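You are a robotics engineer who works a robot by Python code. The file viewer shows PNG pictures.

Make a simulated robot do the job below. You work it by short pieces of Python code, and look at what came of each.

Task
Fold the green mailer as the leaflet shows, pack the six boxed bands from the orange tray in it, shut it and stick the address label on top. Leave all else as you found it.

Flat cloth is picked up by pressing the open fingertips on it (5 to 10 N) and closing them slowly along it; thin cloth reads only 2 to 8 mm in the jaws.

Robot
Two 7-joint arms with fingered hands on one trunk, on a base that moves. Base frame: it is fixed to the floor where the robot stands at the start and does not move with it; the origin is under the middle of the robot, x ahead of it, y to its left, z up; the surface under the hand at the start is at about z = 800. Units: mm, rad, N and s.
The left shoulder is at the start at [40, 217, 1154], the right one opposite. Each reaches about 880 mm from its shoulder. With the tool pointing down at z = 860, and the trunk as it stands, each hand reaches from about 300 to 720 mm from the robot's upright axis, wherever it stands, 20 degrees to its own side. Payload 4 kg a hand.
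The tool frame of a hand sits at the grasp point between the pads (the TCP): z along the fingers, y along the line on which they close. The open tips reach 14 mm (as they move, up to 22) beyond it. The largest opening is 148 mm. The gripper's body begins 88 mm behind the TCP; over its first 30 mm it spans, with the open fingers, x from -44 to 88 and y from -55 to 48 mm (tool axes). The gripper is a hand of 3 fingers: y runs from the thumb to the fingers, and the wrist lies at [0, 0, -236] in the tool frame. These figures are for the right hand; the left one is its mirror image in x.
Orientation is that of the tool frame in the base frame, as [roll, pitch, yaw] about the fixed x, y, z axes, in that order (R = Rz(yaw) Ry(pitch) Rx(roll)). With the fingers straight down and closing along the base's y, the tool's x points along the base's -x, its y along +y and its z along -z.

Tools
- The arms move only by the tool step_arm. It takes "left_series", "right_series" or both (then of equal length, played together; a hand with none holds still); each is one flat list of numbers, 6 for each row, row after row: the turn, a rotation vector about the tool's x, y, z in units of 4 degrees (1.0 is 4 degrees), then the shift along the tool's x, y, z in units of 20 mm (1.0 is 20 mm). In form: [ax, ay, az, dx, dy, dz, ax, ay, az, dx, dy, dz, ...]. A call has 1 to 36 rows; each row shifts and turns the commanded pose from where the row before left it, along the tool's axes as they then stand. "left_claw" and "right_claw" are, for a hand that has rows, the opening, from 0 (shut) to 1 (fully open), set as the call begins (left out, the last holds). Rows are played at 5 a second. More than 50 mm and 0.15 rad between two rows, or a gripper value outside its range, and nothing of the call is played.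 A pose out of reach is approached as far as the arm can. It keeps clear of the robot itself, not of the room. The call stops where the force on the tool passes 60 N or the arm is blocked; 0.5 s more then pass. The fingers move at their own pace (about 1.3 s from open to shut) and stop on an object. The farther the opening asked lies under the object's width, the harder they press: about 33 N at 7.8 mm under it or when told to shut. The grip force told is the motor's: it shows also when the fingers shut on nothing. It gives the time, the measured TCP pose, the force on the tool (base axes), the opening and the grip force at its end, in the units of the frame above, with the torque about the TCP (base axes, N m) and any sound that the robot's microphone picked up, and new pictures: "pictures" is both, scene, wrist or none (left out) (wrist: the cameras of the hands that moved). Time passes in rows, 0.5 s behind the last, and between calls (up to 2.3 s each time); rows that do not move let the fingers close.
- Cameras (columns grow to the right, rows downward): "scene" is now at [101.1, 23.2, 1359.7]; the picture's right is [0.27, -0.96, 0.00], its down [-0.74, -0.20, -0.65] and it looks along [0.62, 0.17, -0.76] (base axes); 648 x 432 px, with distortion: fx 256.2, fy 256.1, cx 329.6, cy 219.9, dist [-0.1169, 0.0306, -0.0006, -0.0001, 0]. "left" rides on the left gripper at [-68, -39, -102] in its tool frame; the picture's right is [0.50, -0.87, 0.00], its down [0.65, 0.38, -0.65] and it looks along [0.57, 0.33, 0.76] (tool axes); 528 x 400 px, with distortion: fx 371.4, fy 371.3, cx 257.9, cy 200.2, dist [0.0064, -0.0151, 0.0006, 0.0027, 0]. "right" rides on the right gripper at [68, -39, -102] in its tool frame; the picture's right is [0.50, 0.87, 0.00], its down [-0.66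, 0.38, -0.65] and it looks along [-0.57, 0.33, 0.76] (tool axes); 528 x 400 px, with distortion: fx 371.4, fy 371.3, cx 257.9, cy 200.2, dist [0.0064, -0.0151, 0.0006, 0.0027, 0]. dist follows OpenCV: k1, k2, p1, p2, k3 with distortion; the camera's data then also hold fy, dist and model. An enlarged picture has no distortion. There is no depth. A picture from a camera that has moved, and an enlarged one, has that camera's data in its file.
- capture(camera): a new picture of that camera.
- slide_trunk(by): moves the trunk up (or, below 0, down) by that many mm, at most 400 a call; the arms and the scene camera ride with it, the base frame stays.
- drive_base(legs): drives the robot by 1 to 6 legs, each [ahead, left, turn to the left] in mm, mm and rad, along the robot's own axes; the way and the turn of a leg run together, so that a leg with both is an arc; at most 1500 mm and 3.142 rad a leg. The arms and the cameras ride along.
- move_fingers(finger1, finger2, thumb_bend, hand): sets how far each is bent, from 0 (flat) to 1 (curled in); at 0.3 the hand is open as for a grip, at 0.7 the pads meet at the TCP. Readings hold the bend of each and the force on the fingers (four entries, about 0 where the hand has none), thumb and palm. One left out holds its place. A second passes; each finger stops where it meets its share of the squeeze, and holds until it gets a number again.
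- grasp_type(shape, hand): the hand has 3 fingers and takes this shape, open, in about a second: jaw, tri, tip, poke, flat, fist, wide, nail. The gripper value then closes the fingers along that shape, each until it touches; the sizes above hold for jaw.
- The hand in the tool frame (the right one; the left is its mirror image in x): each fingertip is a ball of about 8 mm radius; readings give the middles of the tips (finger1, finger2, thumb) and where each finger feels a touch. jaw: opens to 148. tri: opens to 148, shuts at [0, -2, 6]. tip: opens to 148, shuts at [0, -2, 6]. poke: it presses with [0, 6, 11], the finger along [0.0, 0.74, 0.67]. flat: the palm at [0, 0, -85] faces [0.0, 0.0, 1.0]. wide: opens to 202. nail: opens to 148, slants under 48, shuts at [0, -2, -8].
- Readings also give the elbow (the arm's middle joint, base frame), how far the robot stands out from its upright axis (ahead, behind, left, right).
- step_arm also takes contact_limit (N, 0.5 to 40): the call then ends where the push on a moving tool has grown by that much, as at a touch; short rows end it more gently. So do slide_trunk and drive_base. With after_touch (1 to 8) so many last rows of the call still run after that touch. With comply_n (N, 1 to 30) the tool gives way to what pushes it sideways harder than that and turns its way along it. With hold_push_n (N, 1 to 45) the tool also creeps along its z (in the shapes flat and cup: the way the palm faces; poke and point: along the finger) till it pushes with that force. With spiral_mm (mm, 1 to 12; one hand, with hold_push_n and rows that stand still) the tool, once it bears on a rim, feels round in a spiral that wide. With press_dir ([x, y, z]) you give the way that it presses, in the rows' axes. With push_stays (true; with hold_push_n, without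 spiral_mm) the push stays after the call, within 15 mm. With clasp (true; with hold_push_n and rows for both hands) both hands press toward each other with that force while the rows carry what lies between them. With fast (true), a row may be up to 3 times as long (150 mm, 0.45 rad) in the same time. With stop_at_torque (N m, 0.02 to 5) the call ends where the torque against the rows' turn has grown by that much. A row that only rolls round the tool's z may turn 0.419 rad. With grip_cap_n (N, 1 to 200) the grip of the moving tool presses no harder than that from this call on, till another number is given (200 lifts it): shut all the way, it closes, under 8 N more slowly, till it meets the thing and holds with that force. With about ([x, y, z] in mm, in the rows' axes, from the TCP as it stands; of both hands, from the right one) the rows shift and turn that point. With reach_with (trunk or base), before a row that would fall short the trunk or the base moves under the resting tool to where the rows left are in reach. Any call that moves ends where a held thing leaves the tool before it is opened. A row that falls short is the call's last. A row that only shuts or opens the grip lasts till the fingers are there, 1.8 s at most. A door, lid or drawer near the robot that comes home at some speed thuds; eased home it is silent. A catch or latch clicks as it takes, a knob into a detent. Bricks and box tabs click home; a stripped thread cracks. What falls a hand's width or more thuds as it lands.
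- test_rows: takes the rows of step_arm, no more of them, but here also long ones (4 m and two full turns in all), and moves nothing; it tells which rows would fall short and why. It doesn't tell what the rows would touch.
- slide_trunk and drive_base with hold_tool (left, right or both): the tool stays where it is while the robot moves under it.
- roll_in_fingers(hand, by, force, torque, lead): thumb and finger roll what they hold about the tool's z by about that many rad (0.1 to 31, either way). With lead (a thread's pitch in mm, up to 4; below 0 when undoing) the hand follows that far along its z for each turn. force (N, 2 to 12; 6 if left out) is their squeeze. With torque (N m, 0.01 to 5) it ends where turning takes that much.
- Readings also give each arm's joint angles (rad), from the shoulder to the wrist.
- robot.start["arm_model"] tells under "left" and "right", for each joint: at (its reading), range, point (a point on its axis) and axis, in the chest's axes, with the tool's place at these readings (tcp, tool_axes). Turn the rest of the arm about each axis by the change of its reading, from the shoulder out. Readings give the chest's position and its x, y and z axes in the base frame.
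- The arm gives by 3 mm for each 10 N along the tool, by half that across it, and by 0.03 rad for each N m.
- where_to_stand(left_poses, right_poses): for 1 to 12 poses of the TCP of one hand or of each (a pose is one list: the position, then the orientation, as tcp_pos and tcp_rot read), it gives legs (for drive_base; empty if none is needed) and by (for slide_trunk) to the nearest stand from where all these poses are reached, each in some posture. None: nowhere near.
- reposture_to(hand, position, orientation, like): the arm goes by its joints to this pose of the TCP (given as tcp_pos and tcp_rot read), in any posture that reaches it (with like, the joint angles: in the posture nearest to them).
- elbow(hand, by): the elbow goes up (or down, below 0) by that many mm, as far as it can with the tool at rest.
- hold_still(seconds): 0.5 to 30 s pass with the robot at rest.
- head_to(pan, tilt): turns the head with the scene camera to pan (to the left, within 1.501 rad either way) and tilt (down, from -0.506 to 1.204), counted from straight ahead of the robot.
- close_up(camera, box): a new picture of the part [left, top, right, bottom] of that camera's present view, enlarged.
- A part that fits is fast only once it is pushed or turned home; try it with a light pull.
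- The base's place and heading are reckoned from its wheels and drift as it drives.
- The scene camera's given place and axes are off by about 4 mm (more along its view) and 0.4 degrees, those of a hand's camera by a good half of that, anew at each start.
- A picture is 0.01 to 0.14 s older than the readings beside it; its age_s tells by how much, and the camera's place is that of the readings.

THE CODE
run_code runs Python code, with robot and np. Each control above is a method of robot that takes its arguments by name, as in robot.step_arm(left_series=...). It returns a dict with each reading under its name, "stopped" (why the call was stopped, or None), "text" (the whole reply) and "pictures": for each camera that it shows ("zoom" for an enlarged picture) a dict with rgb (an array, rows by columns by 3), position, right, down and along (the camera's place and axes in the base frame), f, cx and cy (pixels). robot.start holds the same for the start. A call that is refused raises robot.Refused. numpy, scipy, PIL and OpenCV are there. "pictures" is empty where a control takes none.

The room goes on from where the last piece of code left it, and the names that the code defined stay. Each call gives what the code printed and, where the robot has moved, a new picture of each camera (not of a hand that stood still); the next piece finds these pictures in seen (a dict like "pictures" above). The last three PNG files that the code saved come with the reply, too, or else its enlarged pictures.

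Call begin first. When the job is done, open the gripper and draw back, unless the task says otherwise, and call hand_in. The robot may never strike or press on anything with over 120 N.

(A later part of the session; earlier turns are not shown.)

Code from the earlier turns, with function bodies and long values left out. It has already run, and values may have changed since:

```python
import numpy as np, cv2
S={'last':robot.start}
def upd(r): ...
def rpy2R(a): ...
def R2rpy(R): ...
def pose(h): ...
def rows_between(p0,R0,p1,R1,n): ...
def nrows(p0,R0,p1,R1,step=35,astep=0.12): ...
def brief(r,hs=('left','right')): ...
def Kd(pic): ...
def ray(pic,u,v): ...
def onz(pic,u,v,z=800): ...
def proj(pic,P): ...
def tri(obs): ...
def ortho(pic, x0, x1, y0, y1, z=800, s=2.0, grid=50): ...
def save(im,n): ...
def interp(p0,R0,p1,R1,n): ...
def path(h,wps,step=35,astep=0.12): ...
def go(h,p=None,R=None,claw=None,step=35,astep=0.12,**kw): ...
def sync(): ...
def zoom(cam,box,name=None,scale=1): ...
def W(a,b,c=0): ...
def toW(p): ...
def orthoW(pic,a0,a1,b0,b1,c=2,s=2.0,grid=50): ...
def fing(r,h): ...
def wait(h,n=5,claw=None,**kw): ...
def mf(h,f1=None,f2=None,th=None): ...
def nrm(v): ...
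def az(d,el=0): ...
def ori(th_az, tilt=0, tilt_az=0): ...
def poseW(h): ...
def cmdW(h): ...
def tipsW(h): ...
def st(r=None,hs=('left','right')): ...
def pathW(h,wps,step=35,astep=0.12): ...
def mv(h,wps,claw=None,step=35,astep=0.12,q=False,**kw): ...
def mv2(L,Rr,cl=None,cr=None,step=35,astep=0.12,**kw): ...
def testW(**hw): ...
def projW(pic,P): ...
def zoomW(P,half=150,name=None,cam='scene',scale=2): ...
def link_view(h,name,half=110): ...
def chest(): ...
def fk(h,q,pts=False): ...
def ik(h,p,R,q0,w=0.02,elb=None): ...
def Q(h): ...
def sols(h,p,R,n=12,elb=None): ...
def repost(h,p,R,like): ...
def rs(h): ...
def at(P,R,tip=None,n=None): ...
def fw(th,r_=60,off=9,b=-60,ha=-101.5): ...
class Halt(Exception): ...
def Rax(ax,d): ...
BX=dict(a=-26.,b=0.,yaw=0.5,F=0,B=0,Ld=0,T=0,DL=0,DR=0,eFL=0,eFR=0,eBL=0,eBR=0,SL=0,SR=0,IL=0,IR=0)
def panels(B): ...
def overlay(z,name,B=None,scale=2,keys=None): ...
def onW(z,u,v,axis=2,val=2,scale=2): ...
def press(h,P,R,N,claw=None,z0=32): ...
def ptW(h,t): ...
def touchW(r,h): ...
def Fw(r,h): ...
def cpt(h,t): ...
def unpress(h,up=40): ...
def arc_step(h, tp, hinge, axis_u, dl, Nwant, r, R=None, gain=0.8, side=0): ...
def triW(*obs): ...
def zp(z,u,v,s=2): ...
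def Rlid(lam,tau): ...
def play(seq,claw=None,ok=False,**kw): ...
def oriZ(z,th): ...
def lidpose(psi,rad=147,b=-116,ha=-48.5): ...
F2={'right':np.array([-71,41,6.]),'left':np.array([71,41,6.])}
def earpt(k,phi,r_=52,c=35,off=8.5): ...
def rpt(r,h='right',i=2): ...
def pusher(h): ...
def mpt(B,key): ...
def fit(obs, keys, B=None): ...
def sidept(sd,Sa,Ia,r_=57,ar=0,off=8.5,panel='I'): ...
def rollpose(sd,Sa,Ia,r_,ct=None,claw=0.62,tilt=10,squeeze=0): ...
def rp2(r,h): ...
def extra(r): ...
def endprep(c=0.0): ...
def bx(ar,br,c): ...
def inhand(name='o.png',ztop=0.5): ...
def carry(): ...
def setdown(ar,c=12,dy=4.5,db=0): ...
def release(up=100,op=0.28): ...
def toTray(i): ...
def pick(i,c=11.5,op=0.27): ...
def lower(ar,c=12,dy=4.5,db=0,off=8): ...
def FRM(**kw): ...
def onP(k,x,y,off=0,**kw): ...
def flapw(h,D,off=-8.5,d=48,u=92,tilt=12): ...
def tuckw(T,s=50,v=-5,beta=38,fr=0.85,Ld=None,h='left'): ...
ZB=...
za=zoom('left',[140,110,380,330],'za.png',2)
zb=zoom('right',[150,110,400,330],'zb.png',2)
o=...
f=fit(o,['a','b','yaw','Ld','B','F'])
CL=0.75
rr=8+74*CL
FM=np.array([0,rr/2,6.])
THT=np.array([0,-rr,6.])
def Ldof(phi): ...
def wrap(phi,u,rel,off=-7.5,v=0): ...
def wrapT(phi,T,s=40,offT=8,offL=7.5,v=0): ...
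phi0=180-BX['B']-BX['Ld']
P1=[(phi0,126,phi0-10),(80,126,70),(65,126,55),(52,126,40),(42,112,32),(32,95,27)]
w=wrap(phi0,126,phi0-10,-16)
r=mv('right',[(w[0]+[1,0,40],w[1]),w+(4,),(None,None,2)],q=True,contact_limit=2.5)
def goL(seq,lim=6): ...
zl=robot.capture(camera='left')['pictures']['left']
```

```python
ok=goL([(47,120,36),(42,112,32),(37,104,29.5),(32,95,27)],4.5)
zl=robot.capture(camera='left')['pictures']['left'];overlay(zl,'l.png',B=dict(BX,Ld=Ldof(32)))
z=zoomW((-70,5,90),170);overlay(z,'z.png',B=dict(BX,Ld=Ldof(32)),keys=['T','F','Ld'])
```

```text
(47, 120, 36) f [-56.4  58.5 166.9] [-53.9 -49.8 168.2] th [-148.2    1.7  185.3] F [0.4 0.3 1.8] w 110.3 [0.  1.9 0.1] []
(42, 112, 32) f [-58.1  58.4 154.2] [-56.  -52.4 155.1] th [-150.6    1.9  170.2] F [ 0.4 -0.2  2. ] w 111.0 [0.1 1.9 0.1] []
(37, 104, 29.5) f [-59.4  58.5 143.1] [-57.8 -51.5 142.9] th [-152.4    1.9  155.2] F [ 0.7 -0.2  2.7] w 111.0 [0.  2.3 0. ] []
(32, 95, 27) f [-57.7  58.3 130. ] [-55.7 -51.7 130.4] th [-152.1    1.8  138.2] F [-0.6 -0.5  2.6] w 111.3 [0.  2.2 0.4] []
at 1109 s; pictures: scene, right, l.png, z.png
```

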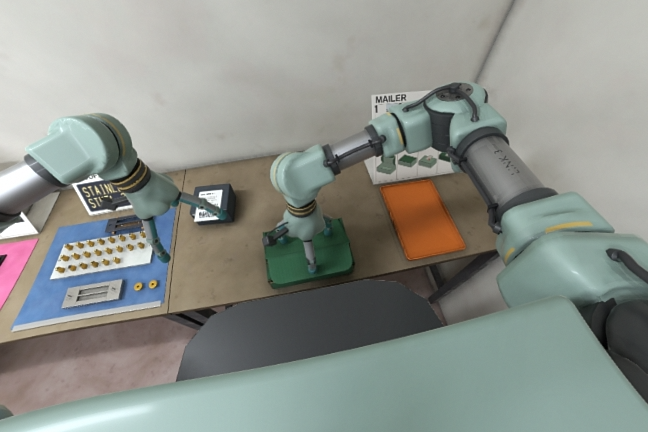

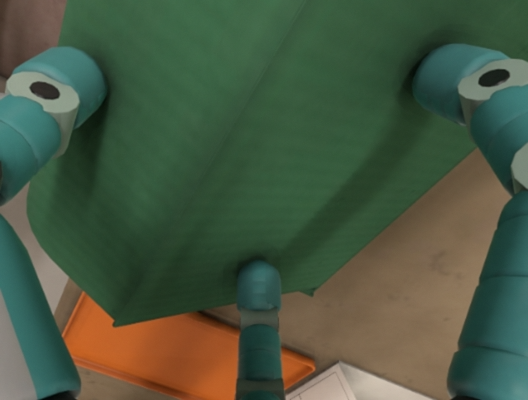

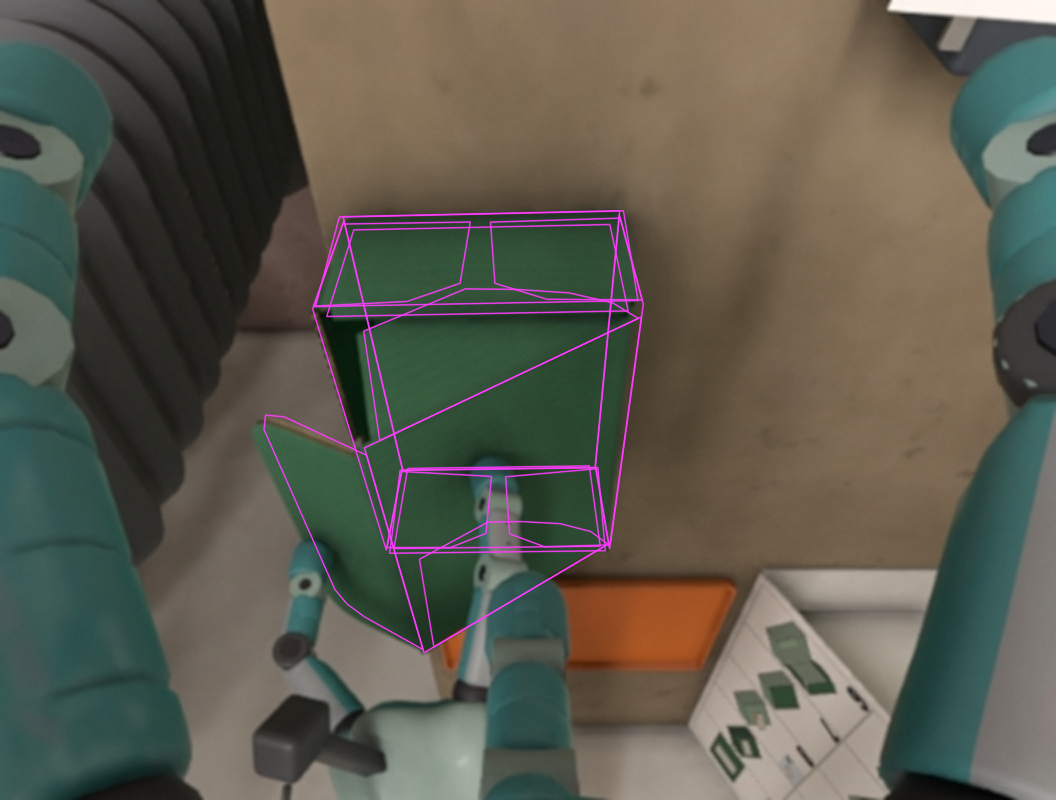

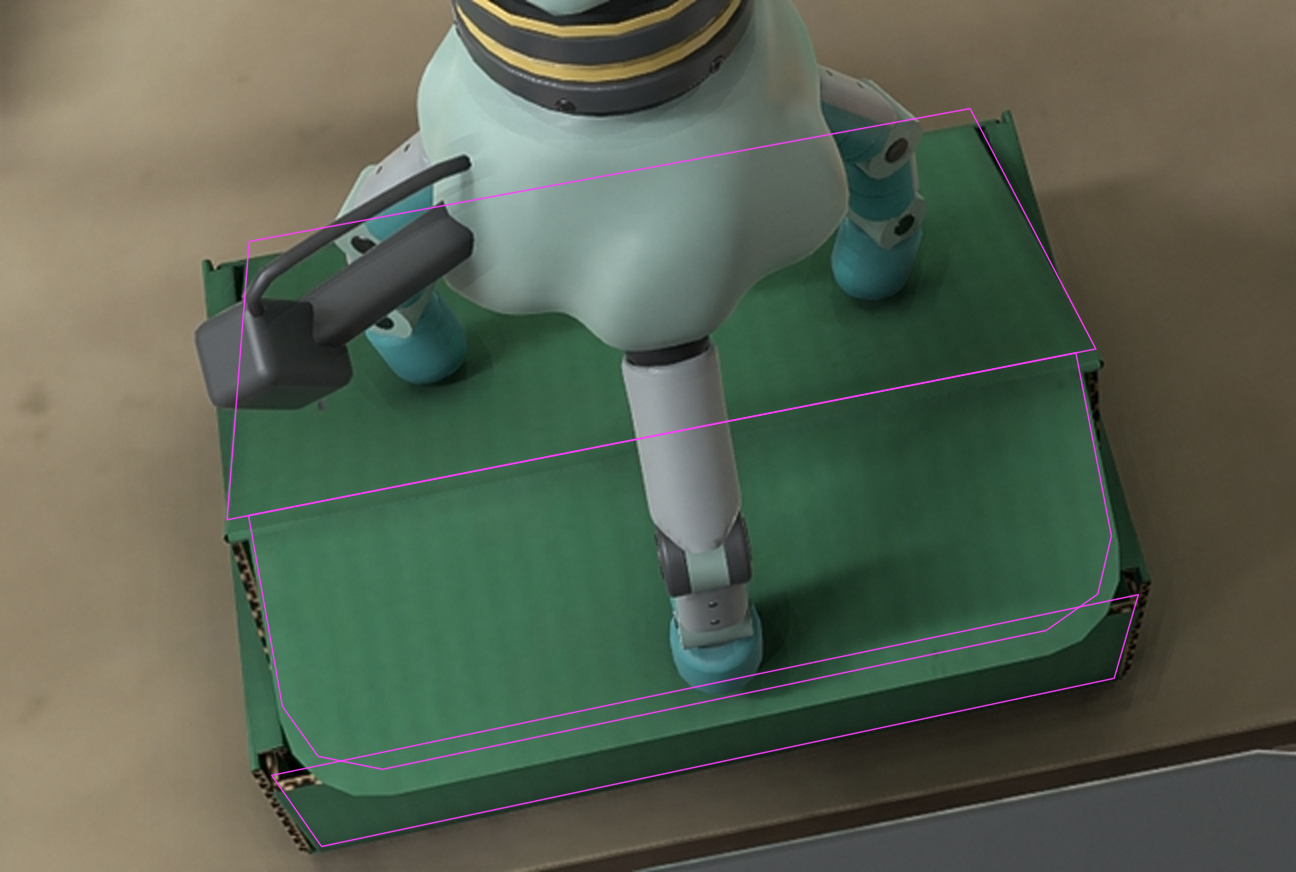

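```python
Rk=ori(-40)
wp=[((40,240,230),ori(0)),at(bx(105,40,130),Rk,F2['left']),at(bx(100,15,25),Rk,F2['left'])]
t=testW(left=wp+[at(bx(85,15,25),Rk,F2['left'])])
if 'every row' in t:
    r=mv('left',wp+[(None,None,2)],q=True);rs('left');rpt(r,'left',1)
    r=mv('left',[at(bx(82,15,25),Rk,F2['left'],n=9),(None,None,2)],q=True,contact_limit=1.3);rpt(r,'left',1)
```

```text
every row is in reach
[40.7 18.9 22.6] F [ 0.3 -0.  -0.2] [0.0, 0.0, 0.1, 0.0, 0.0, 0.1] None
L tcp [101.4  48.6  33.1] z [0.0, 0.0, -1.0] F [1.5 0.6 0.4] w 147.7 ff [0.1, 1.1, 0.0, 0.0] tips [[116.3, 129.1, 27.6], [25.6, 20.6, 26.0], [163.9, -4.1, 27.5]] err 0.0
STOPPED stopped in row 11 (left hand): the force on the tool changed by as much as was asked; the commanded pose now lies on the row's line, as far along as the tool got
  > left_touch: [-, [75.1, 48.1, 3.9], -]
  > right_touch: [-, [-59.2, 29.3, 14.7], -]
[25.6 20.6 26. ] F [1.5 0.6 0.4] [0.1, 1.1, 0.0, 0.0, 0.0, 0.0] [None, [75.1, 48.1, 3.9], None]
at 1117 s; pictures: scene, left
```

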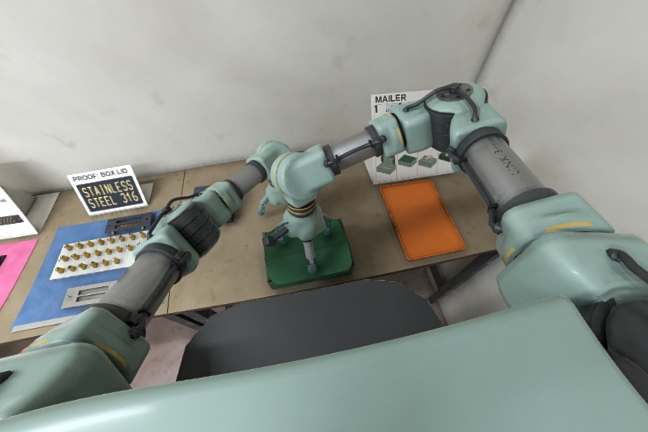

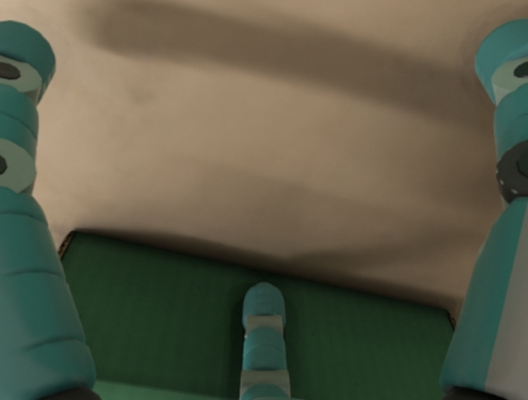

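```python
p,R=cmdW('left');r=mv('left',[(p+[1.5,0,0],None,2)],q=True)
for T in (68,78,88,95):
    r=mv('right',[wrapT(32,T)+(4,),(None,None,2)],q=True);print(T,end=' ');rp2(r,'right');print('    L',Fw(r,'left'),tipsW('left')[1]);extra(r)
    if np.linalg.norm(Fw(r,'right'))>12: break
z=zoomW((-90,5,90),170);overlay(z,'z.png',B=dict(BX,Ld=Ldof(32),T=T),keys=['T','F','Ld'])
zr=robot.capture(camera='right')['pictures']['right'];overlay(zr,'r.png',B=dict(BX,Ld=Ldof(32),T=T),keys=['T','F','Ld'])
```

```text
68 f [-47.   57.9 125.1] [-43.8 -51.6 124.8] th [-141.4    1.4  135.6] F [-2.3 -0.3  1.9] w 111.3 [0.  1.5 2.4] []
    L [ 0.7  0.4 -0.4] [26.4 21.6 28.1]
78 f [-42.1  58.4 121.2] [-38.9 -50.7 122.9] th [-136.9    2.   128.4] F [-3.2  0.1  1.8] w 110.3 [0.1 0.1 3.4] []
    L [1.1 0.  0.2] [25.4 21.7 28. ]
88 f [-38.9  57.  118.5] [-35.9 -52.1 119.9] th [-134.     0.7  123.3] F [-4.4  0.6  2.4] w 110.3 [0.  0.  4.3] []
    L [ 0.9 -0.4  0.1] [25.2 21.9 28. ]
95 f [-35.7  57.3 117.2] [-32.8 -51.8 118.7] th [-129.4    0.9  121.4] F [-4.4 -0.   2.5] w 109.8 [0.  0.  4.8] []
    L [ 0.9  0.2 -0. ] [25.2 22.  27.9]
at 1124 s; pictures: scene, right, z.png, r.png
```

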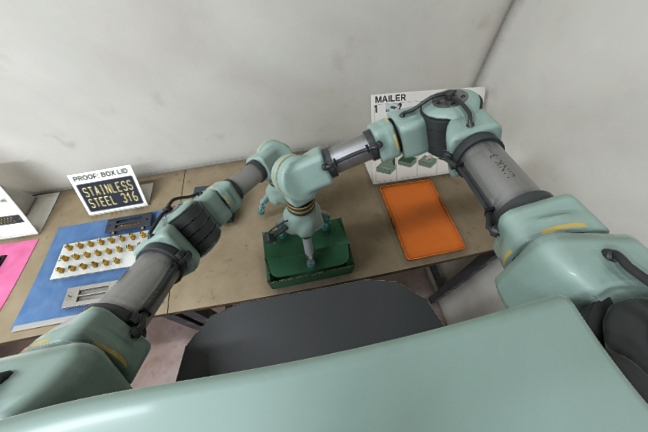

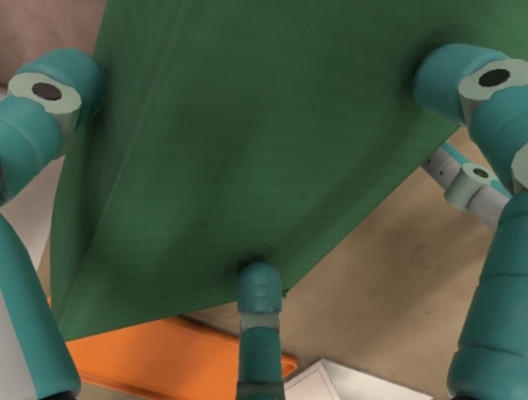

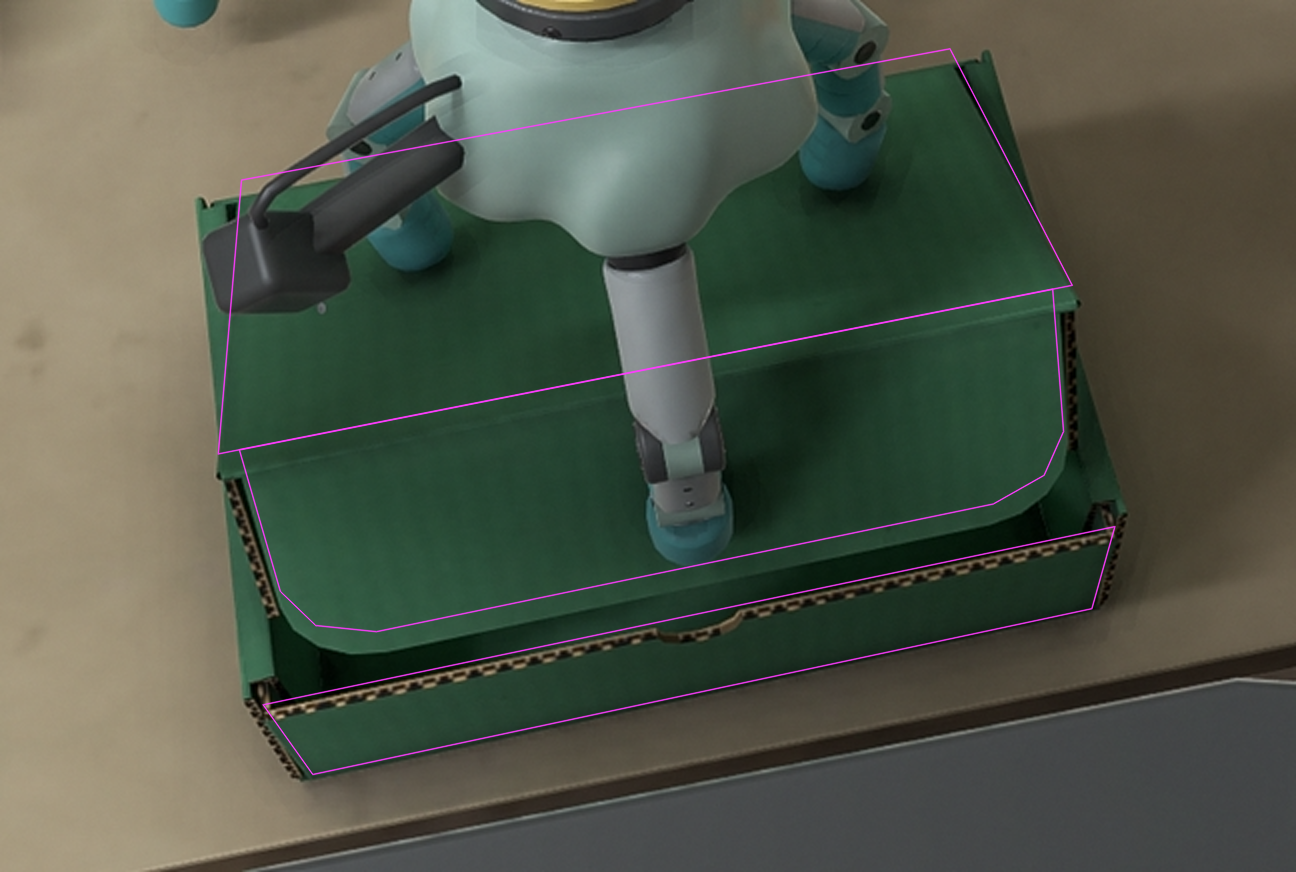

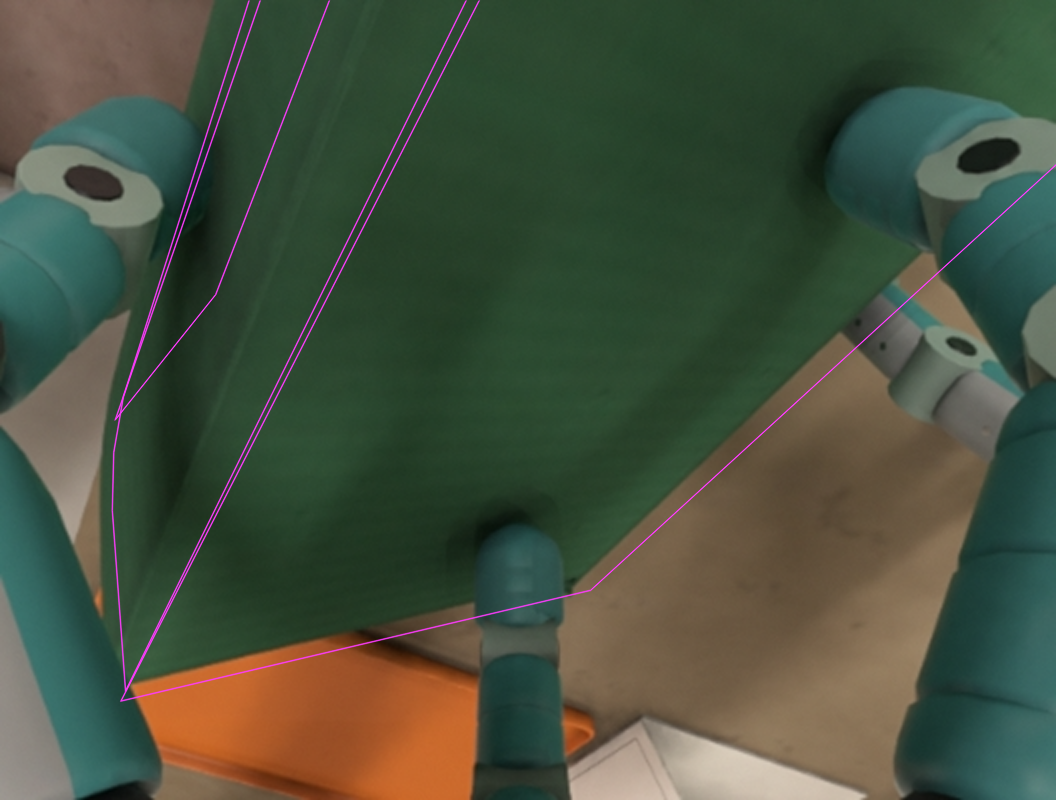

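```python
o=[(z,('Ld',(145,-105)),1077,301,2),(z,('Ld',(145,105)),220,477,2),(z,('Ld',(0,-105)),955,65,2),(z,('Ld',(0,105)),238,204,2),(z,('T',(64,80)),385,652,2),(z,('T',(64,-80)),995,524,2),(z,('F',(71,113)),267,716,2),(z,('F',(71,-113)),1118,534,2),
(z,('base',(-74,115.5)),305,778,2),(z,('base',(-74,-115.5)),1100,606,2),
(zr,('Ld',(145,-105)),133,686,2),(zr,('Ld',(0,-105)),570,583,2)]
f=fit(o,['a','yaw','B','Ld','T','F'],dict(BX,Ld=Ldof(32),T=95))
B2=dict(BX,**f);FR2=panels(B2)[1]
hin=FR2['Ld'][0];tip=FR2['T'][0]+64*FR2['T'][1]-1.5*FR2['T'][3];wt=FR2['F'][0]+71*FR2['F'][1]+1.5*FR2['F'][3]
print('phi',180-f['B']-f['Ld'],hin,tip,wt,np.linalg.norm(tip-hin),np.linalg.norm(wt-hin))
th=tipsW('right')[2];print('thumb in tuck frame',[(th-FR2['T'][0])@FR2['T'][i] for i in (1,2,3)]);print('f2 in lid frame',[(tipsW('right')[1]-hin)@FR2['Ld'][i] for i in (1,2,3)])
```

```text
{'a': -58.1, 'yaw': 1.6, 'B': 88.2, 'Ld': 60.7, 'T': 93.4, 'F': 84.8} res [-1.0, -1.0, 3.0, -1.0, -6.0, -11.0, 2.0, -13.0, -3.0, 2.0, 4.0, -3.0, -0.0, 2.0, 0.0, -2.0, 1.0, 2.0, 1.0, -2.0, -25.0, 2.0, 16.0, 4.0]
phi 31.026760419706783 [18.1  5.8 73.5] [-137.1    1.5   92.2] [-137.     1.5   72.3] 156.38998258033666 155.0952626360298
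thumb in tuck frame [np.float64(34.55523278144805), np.float64(-0.7699719263518825), np.float64(-8.22052157421444)]
f2 in lid frame [np.float64(68.24890087682114), np.float64(-56.17140625133194), np.float64(-11.691456556084958)]
at 1124 s; pictures: none, as the robot has not moved
```

```python
BX.update(a=-58.0,yaw=1.4,B=89.5,F=85.5)
p,R=cmdW('right');nT=FR2['T'][3]
r=mv('right',[(p+nT*3.5,None,3),(None,None,2)],q=True);rp2(r,'right')
H0=np.array([16.5,5,73.5]);AX=Rax([0,0,1],BX['yaw'])@np.array([0,-1.,0])
def swing(deg,n=3):
    p,R=cmdW('right');Q=Rax(AX,deg)
    r=mv('right',[(H0+Q@(p-H0),Q@R,n),(None,None,2)],q=True);rp2(r,'right');extra(r);return r
print(Rax(AX,5)@np.array([-100,0,0.]))
r=swing(4.5)
z=zoomW((-110,5,80),140,'z.png')
```

```text
f [-33.6  57.8 114.8] [-30.7 -51.3 116.1] th [-128.7    1.   119. ] F [-4.1  0.4  2.1] w 110.5 [0.  0.  4.7] []
[-99.6   0.   -8.7]
f [-35.3  57.6 110.2] [-32.6 -51.4 111.4] th [-129.     0.6  106.4] F [-3.4 -0.7  1.8] w 109.9 [0.  0.1 4.3] []
at 1126 s; pictures: scene, right, z.png
```

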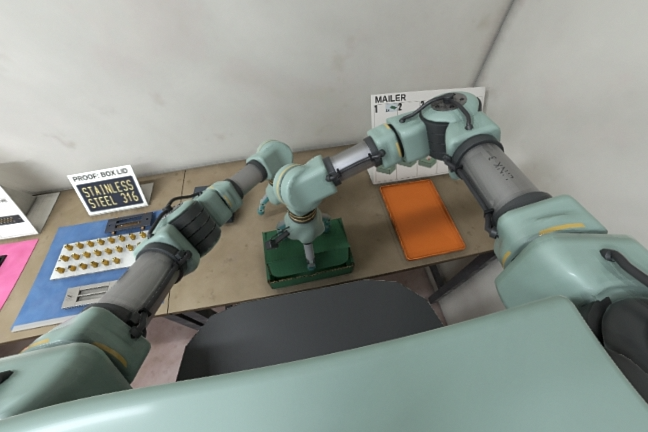

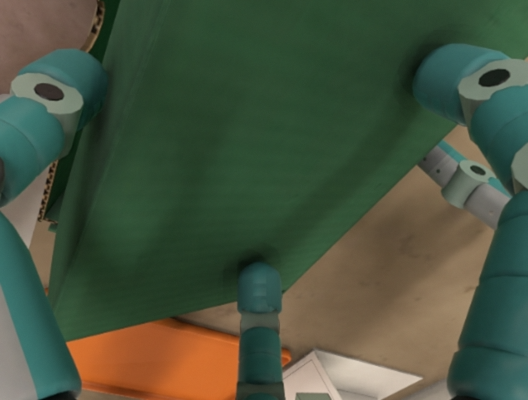

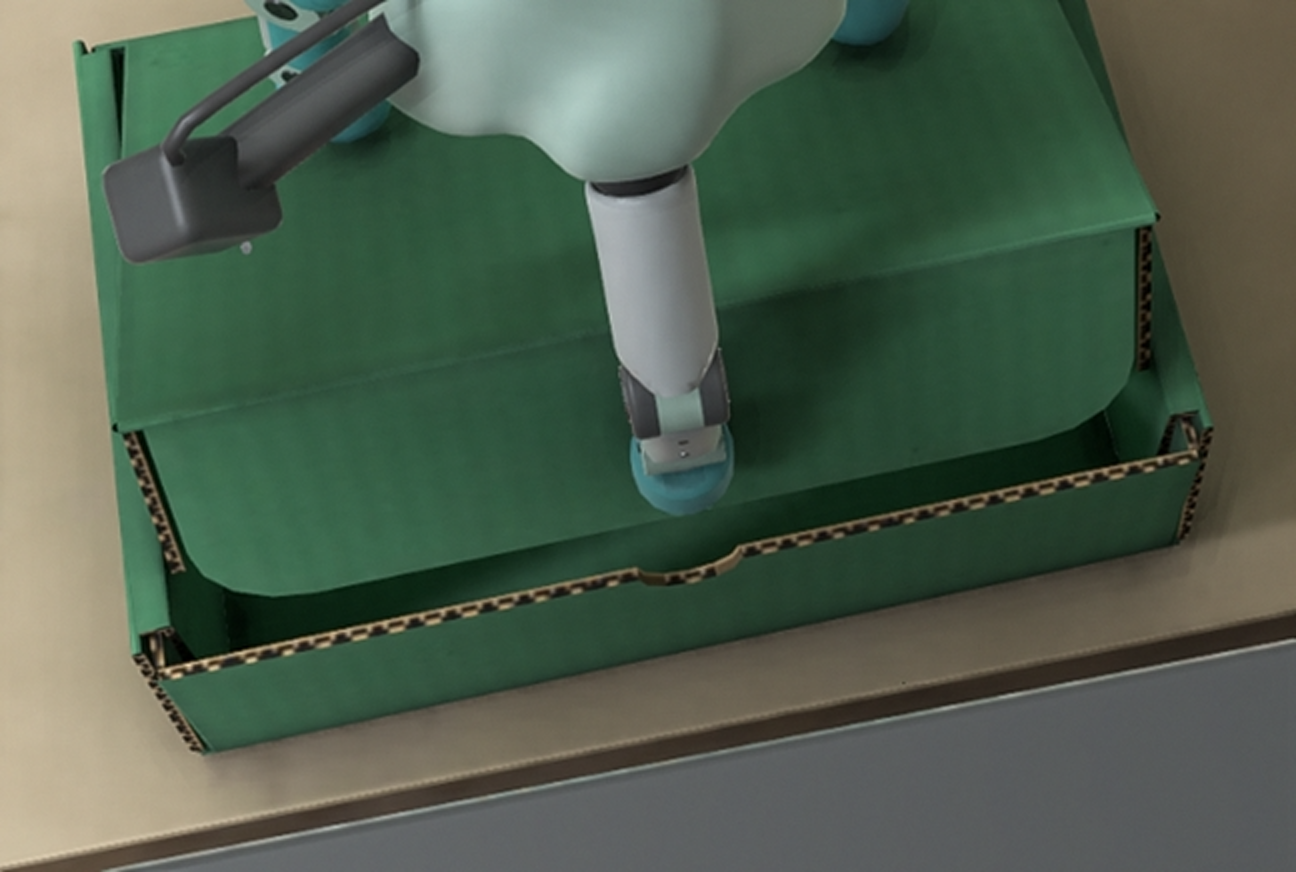

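```python
r=swing(4)
if Fw(r,'right')[2]<4.5: r=swing(4)
z=zoomW((-110,5,80),140,'z.png')
```

```text
f [-37.4  57.7 107.4] [-34.7 -51.3 108.6] th [-131.1    1.1   96.9] F [-3.6 -0.2  2.3] w 109.9 [0.  0.  3.9] []
f [-39.   58.5 105.1] [-36.6 -50.6 106.5] th [-131.3    1.8   88.2] F [-3.4 -0.   1.6] w 109.8 [0.1 0.  3.6] []
at 1129 s; pictures: scene, right, z.png
```

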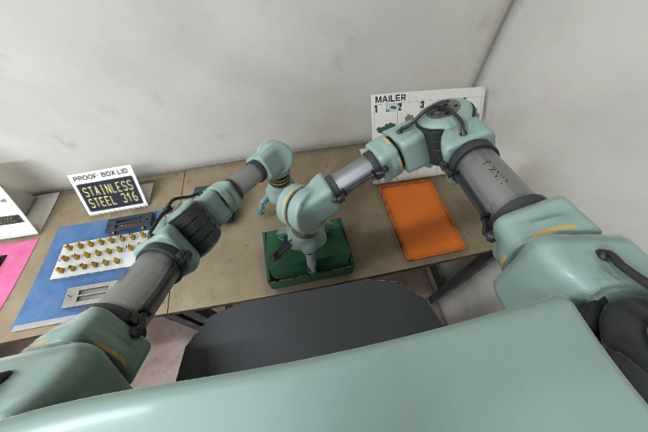

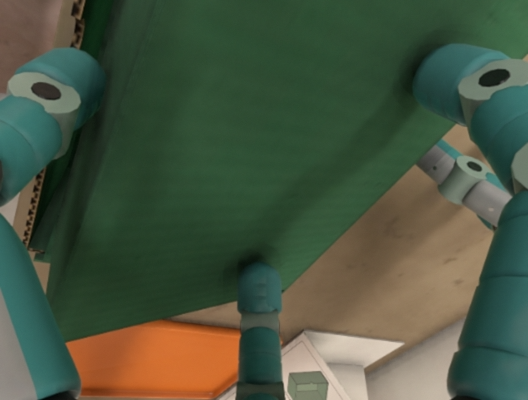

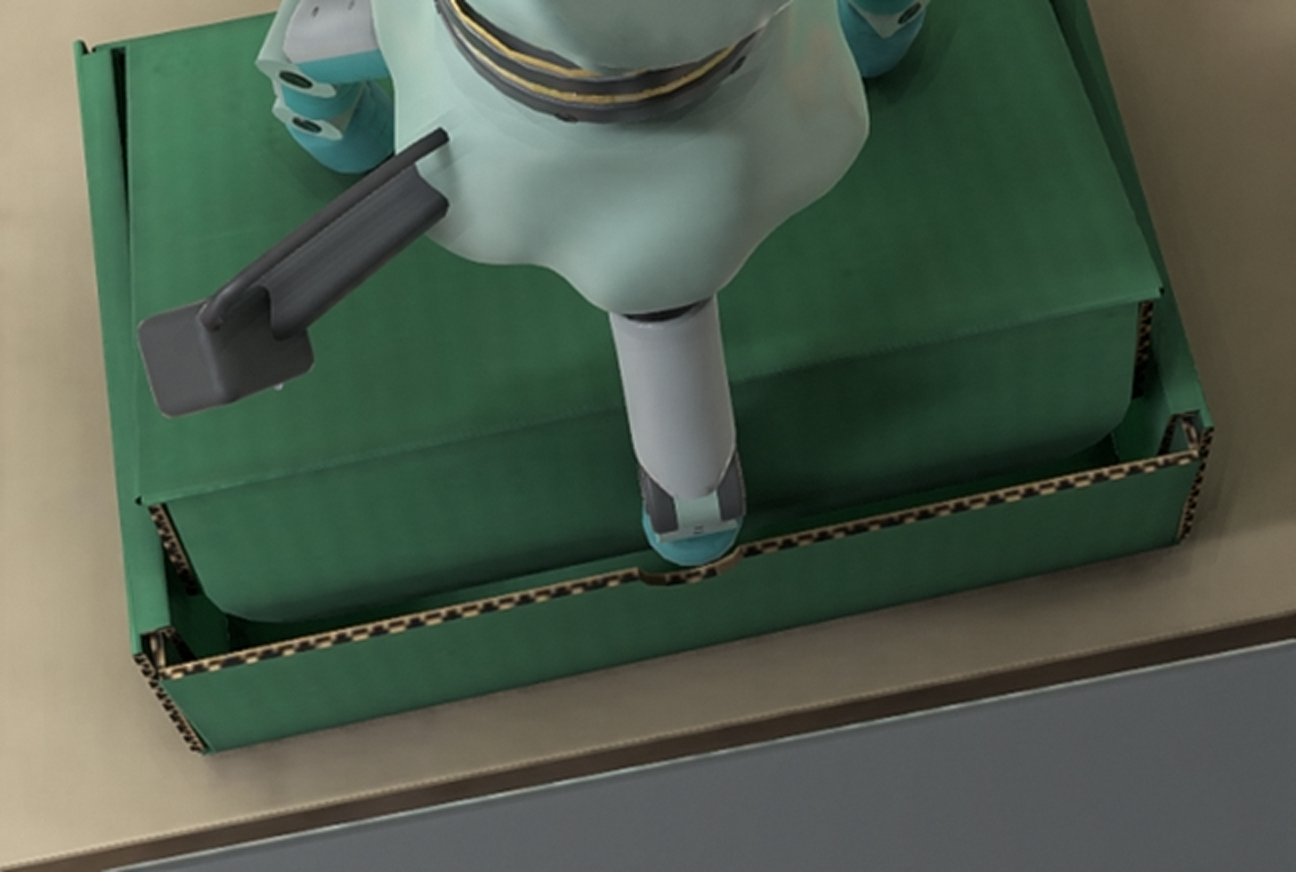

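```python
p,R=cmdW('right');th=p+R@THT;Q=Rax(AX,-3.2)
r=mv('right',[(th+Q@(p-th),Q@R,4),(None,None,2)],q=True);rp2(r,'right')
BX['B']=89.5
r=mv('right',[wrap(18.5,70,27,-8)+(4,),(None,None,1)],q=True);rp2(r,'right')
r=mv('right',[wrap(17.5,85,20,-8)+(4,),(None,None,2)],q=True);rp2(r,'right');extra(r)
z=zoomW((-110,5,80),140,'z.png')
```

```text
f [-38.   58.9 101.2] [-34.3 -52.  101.5] th [-131.5    2.2   87.6] F [-3.5 -0.8  5.5] w 112.0 [2.  4.8 3.9] []
f [-48.2  58.  105.9] [-45.2 -50.6 106. ] th [-137.2    1.1   91.3] F [2.4 0.2 3.9] w 109.1 [1.  3.3 0. ] []
f [-62.8  59.5 108.7] [-61.9 -51.9 108.3] th [-157.4    1.   104. ] F [2.  0.2 2.8] w 111.1 [1.4 1.3 0. ] []
at 1134 s; pictures: scene, right, z.png
```

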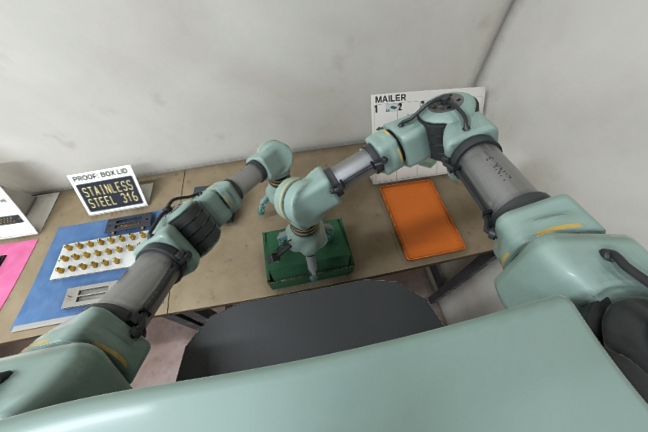

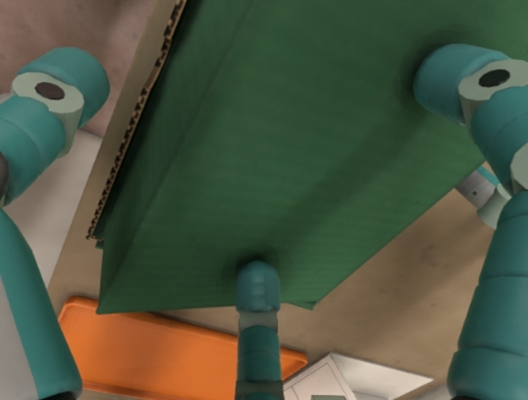

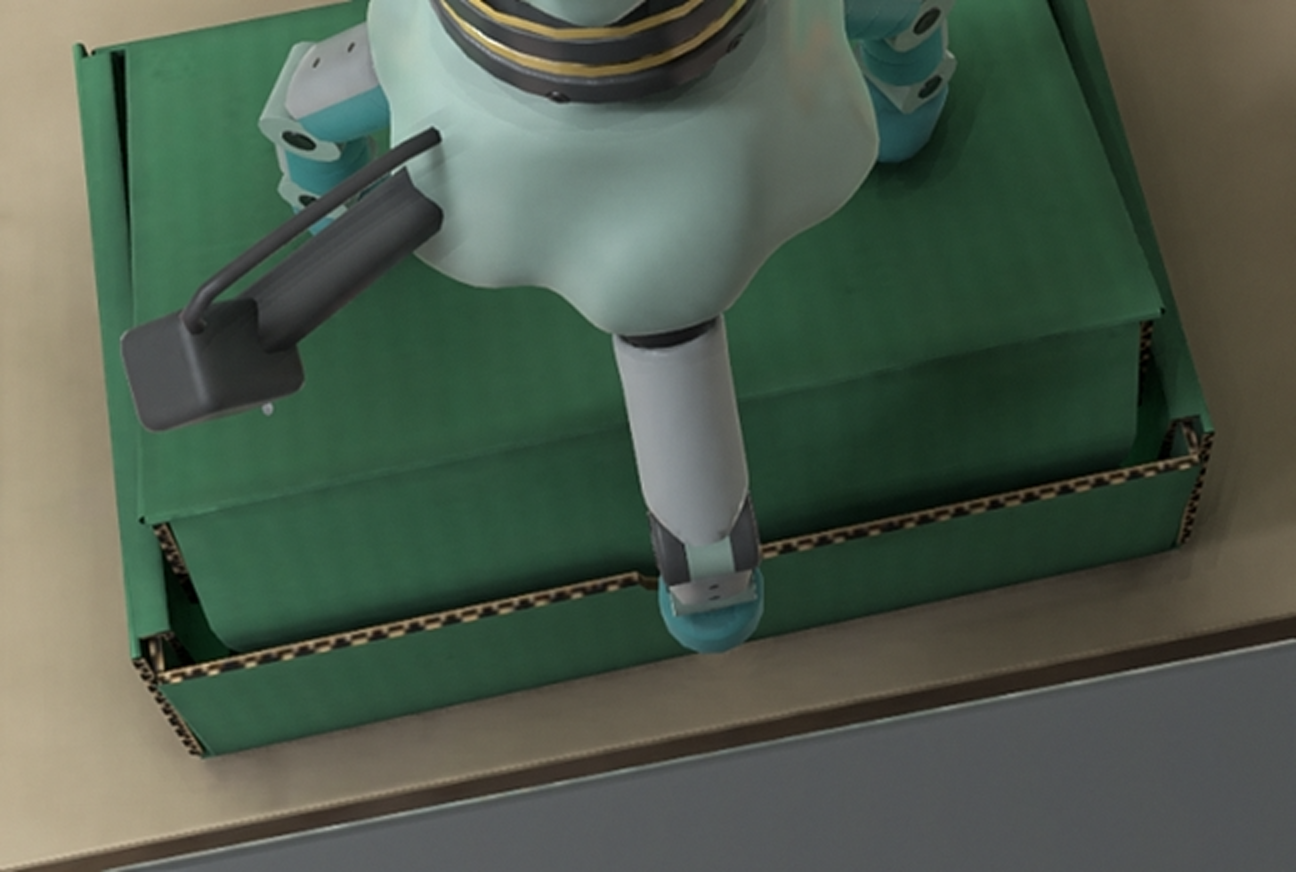

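```python
for x in [(14,98,12),(10,108,6),(6,115,2),(3,117,-2),(1,117,-4),(-0.5,117,-5.5)]:
    r=mv('right',[wrap(*x,-8)+(4,),(None,None,2)],q=True);print(x,end=' ');rp2(r,'right');extra(r)
    if Fw(r,'right')[2]>9: break
z=zoomW((-80,5,75),150,'z.png')
```

```text
(14, 98, 12) f [-78.6  58.1 107.1] [-74.5 -52.8 106.3] th [-171.1   -0.2  110.2] F [ 1.3 -0.2  2.4] w 110.9 [1.2 1.7 0.1] []
(10, 108, 6) f [-89.5  57.2 100.8] [-85.7 -53.3 100.3] th [-182.3   -1.   106.9] F [1.  0.5 2.4] w 111.1 [0.  2.4 0. ] []
(6, 115, 2) f [-98.1  57.9  95. ] [-95.9 -53.   95.8] th [-191.2    0.3  101.8] F [ 1.2 -0.4  2. ] w 110.0 [1.2 0.6 0. ] []
(3, 117, -2) f [-100.1   58.6   89.6] [-96.7 -51.9  90.4] th [-192.9    0.8   97.7] F [0.3 0.3 1.8] w 111.5 [0.1 2.  0.1] []
(1, 117, -4) f [-100.8   56.7   84.1] [-98.1 -53.3  84.6] th [-193.6   -1.1   92.1] F [-0.2  0.5  1.7] w 110.9 [0.  1.7 0. ] []
(-0.5, 117, -5.5) f [-101.5   57.6   81.7] [-97.9 -53.   82.3] th [-194.4   -0.2   89.8] F [-0.   0.5  1.1] w 111.0 [0.  1.6 0. ] []
at 1142 s; pictures: scene, right, z.png
```

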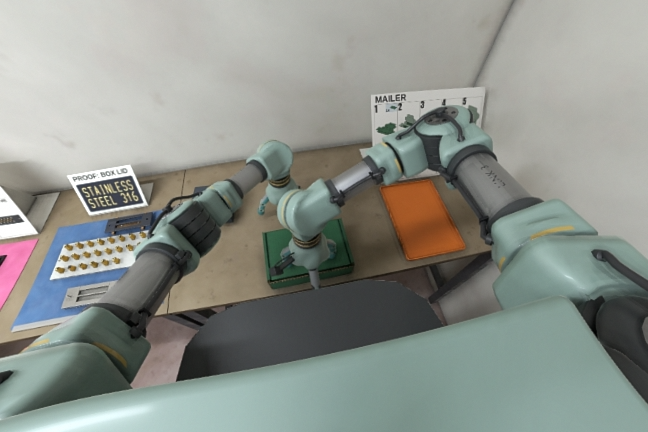

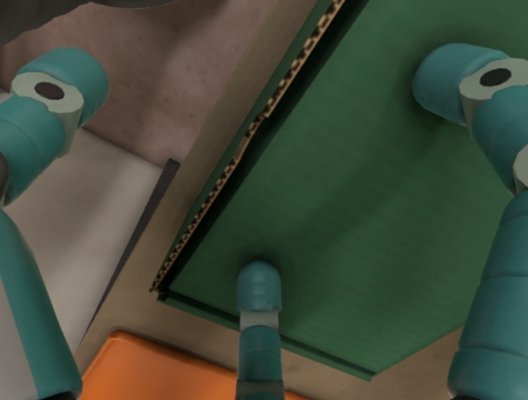

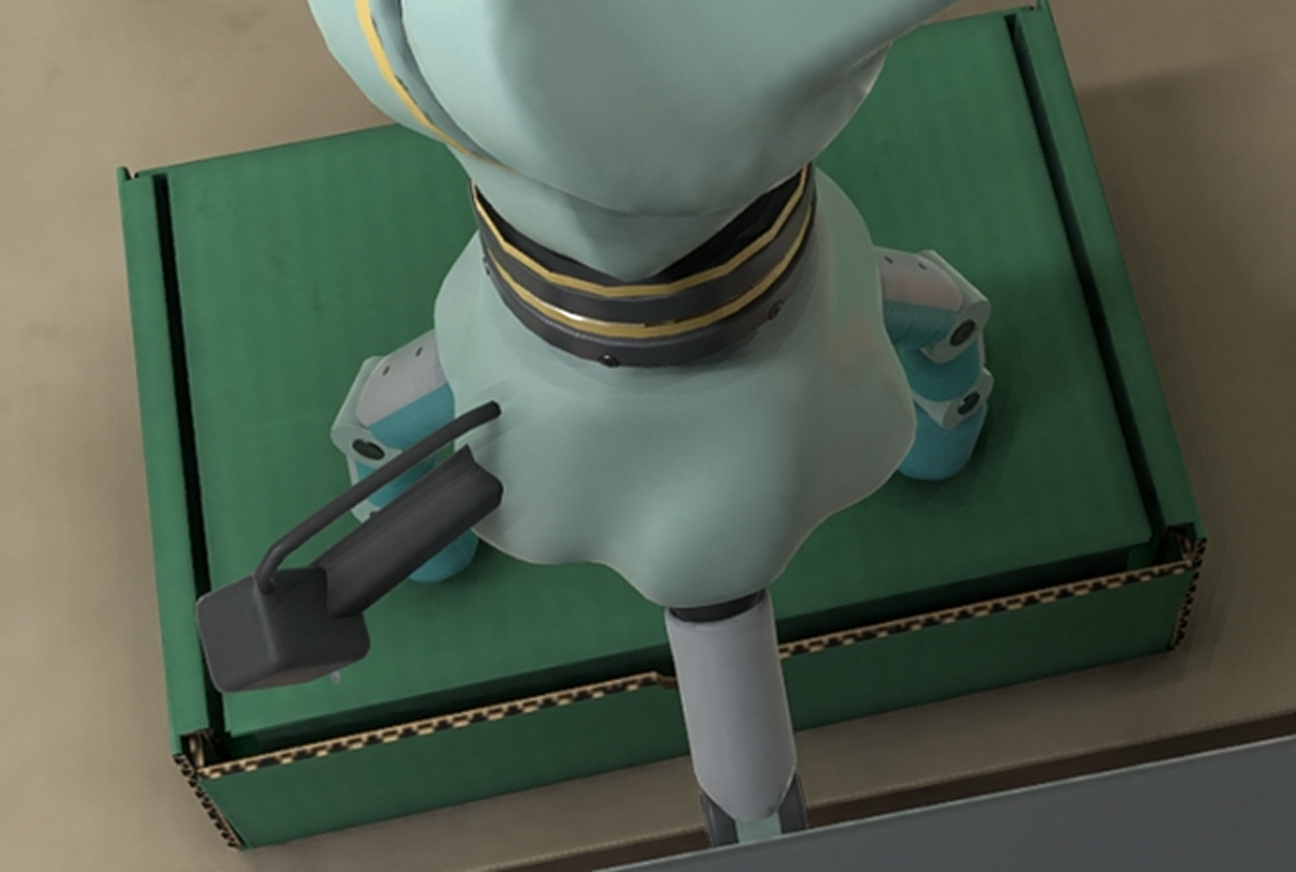

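```python
for x in [(1,117,-4),(3,117,-2),(6,117,1),(10,117,5)]:
    r=mv('right',[wrap(*x,-8)+(3,),(None,None,2)],q=True);print(x,end=' ');rp2(r,'right');extra(r)
p,R=cmdW('right')
r=mv('right',[(p+[0,0,40],None),((-110,-260,130),ori(-90,15,90))],claw=1.0,q=True)
z=zoomW((-80,5,75),150,'z.png')
```

```text
(1, 117, -4) f [-101.6   57.5   83.8] [-99.2 -52.7  83.8] th [-194.6    0.    92.1] F [ 0.1  0.1 -0.2] w 111.0 [0.1 0.  0. ] []
(3, 117, -2) f [-101.2   58.    87.4] [-98.8 -52.2  87.2] th [-194.2    0.4   95.6] F [ 0.2 -0.2 -0.5] w 111.0 [0. 0. 0.] []
(6, 117, 1) f [-100.2   58.4   93.9] [-97.8 -51.8  93.7] th [-193.2    0.8  102.1] F [ 0.1  0.1 -0.3] w 111.0 [0.  0.1 0.1] []
(10, 117, 5) f [-98.5  57.7 101.7] [-96.1 -52.5 101.7] th [-191.5    0.2  110. ] F [-0.1  0.3 -0.4] w 111.0 [0. 0. 0.] []
at 1152 s; pictures: scene, right, z.png
```

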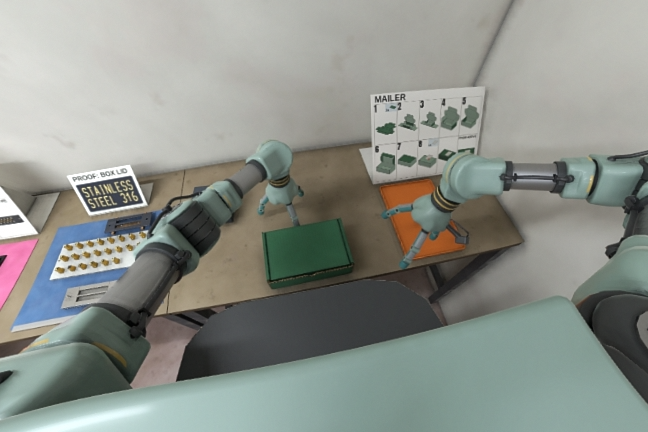

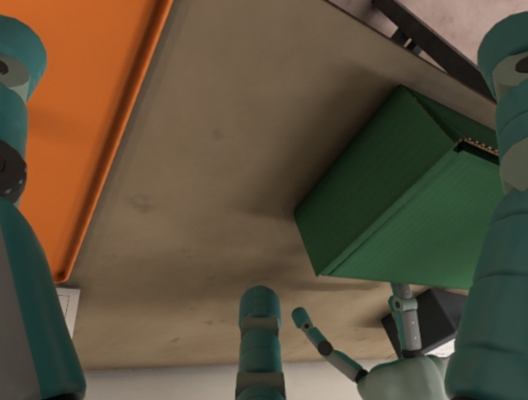

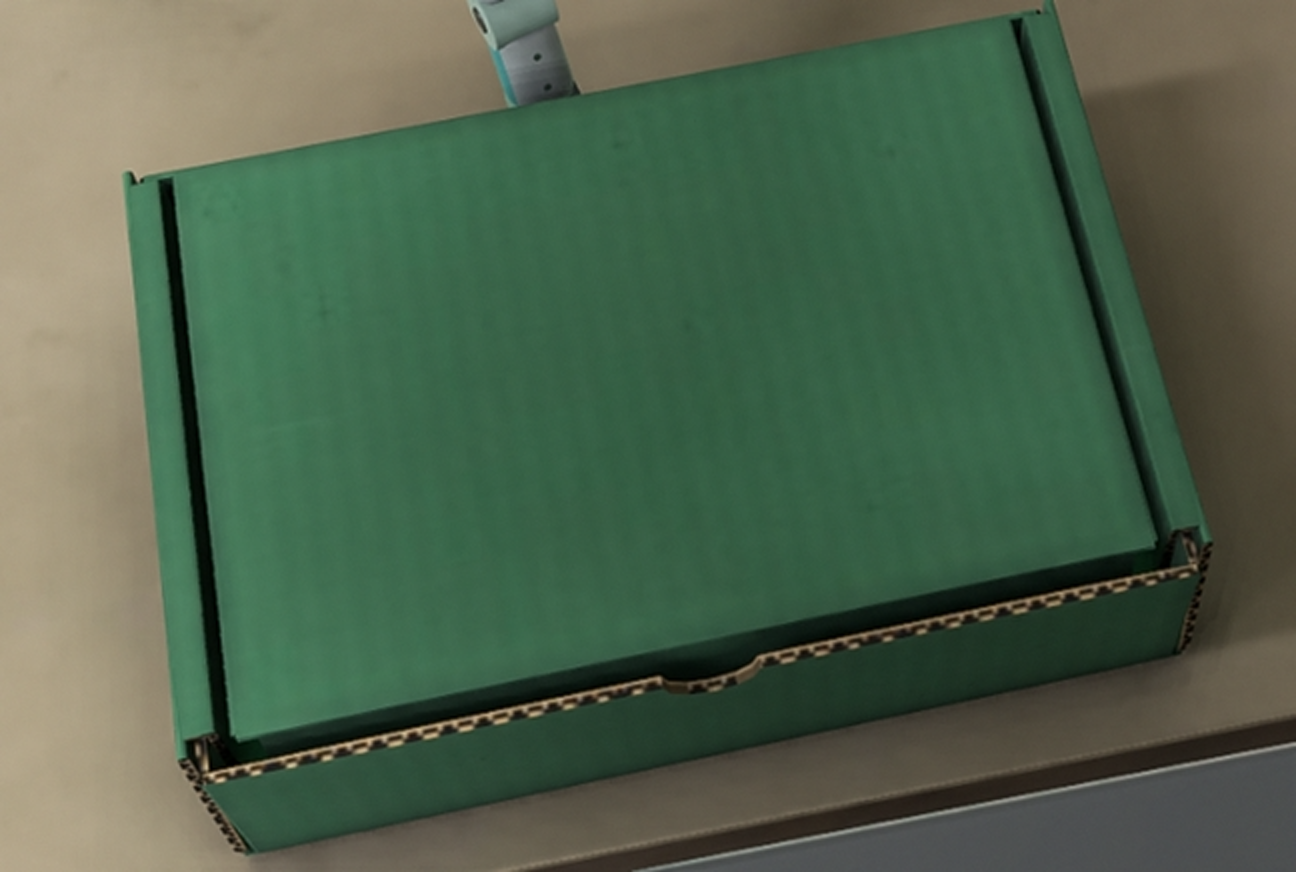

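```python
BX.update(Ld=90.5,T=87,DL=88,DR=88,a=-59,F=85)
TH1=np.array([0,-82,6.])
Rf=Rax([0,0,1],BX['yaw'])@ori(180,-16,180)
wp=[((-100,-150,150),ori(-140)),at(bx(-98,-35,120),Rf,TH1),at(bx(-98,-35,60),Rf,TH1,n=4),(None,None,2)]
r=mv('right',wp,q=True);rs('right');rp2(r,'right')
r=mv('right',[at(bx(-89,-35,60),Rf,TH1,n=4),at(bx(-79,-35,60),Rf,TH1,n=10),(None,None,2)],q=True,contact_limit=6);rp2(r,'right');extra(r);print(Fw(r,'left'))
z=zoomW((-80,5,75),150,'z.png')
```

```text
f [-39.4  40.8  95.1] [ -36.2 -101.8   95.8] th [-156.3  -33.2   60.7] F [ 0.4  0.1 -0.2] w 147.6 [0.  0.1 0. ] []
f [-20.2  38.4  93. ] [ -18.2 -104.3   94.1] th [-137.9  -34.8   59.4] F [-2.7 -0.5 -0.3] w 147.6 [0.1 0.  3.2] []
[0.7 0.2 0.3]
at 1160 s; pictures: scene, right, z.png
```

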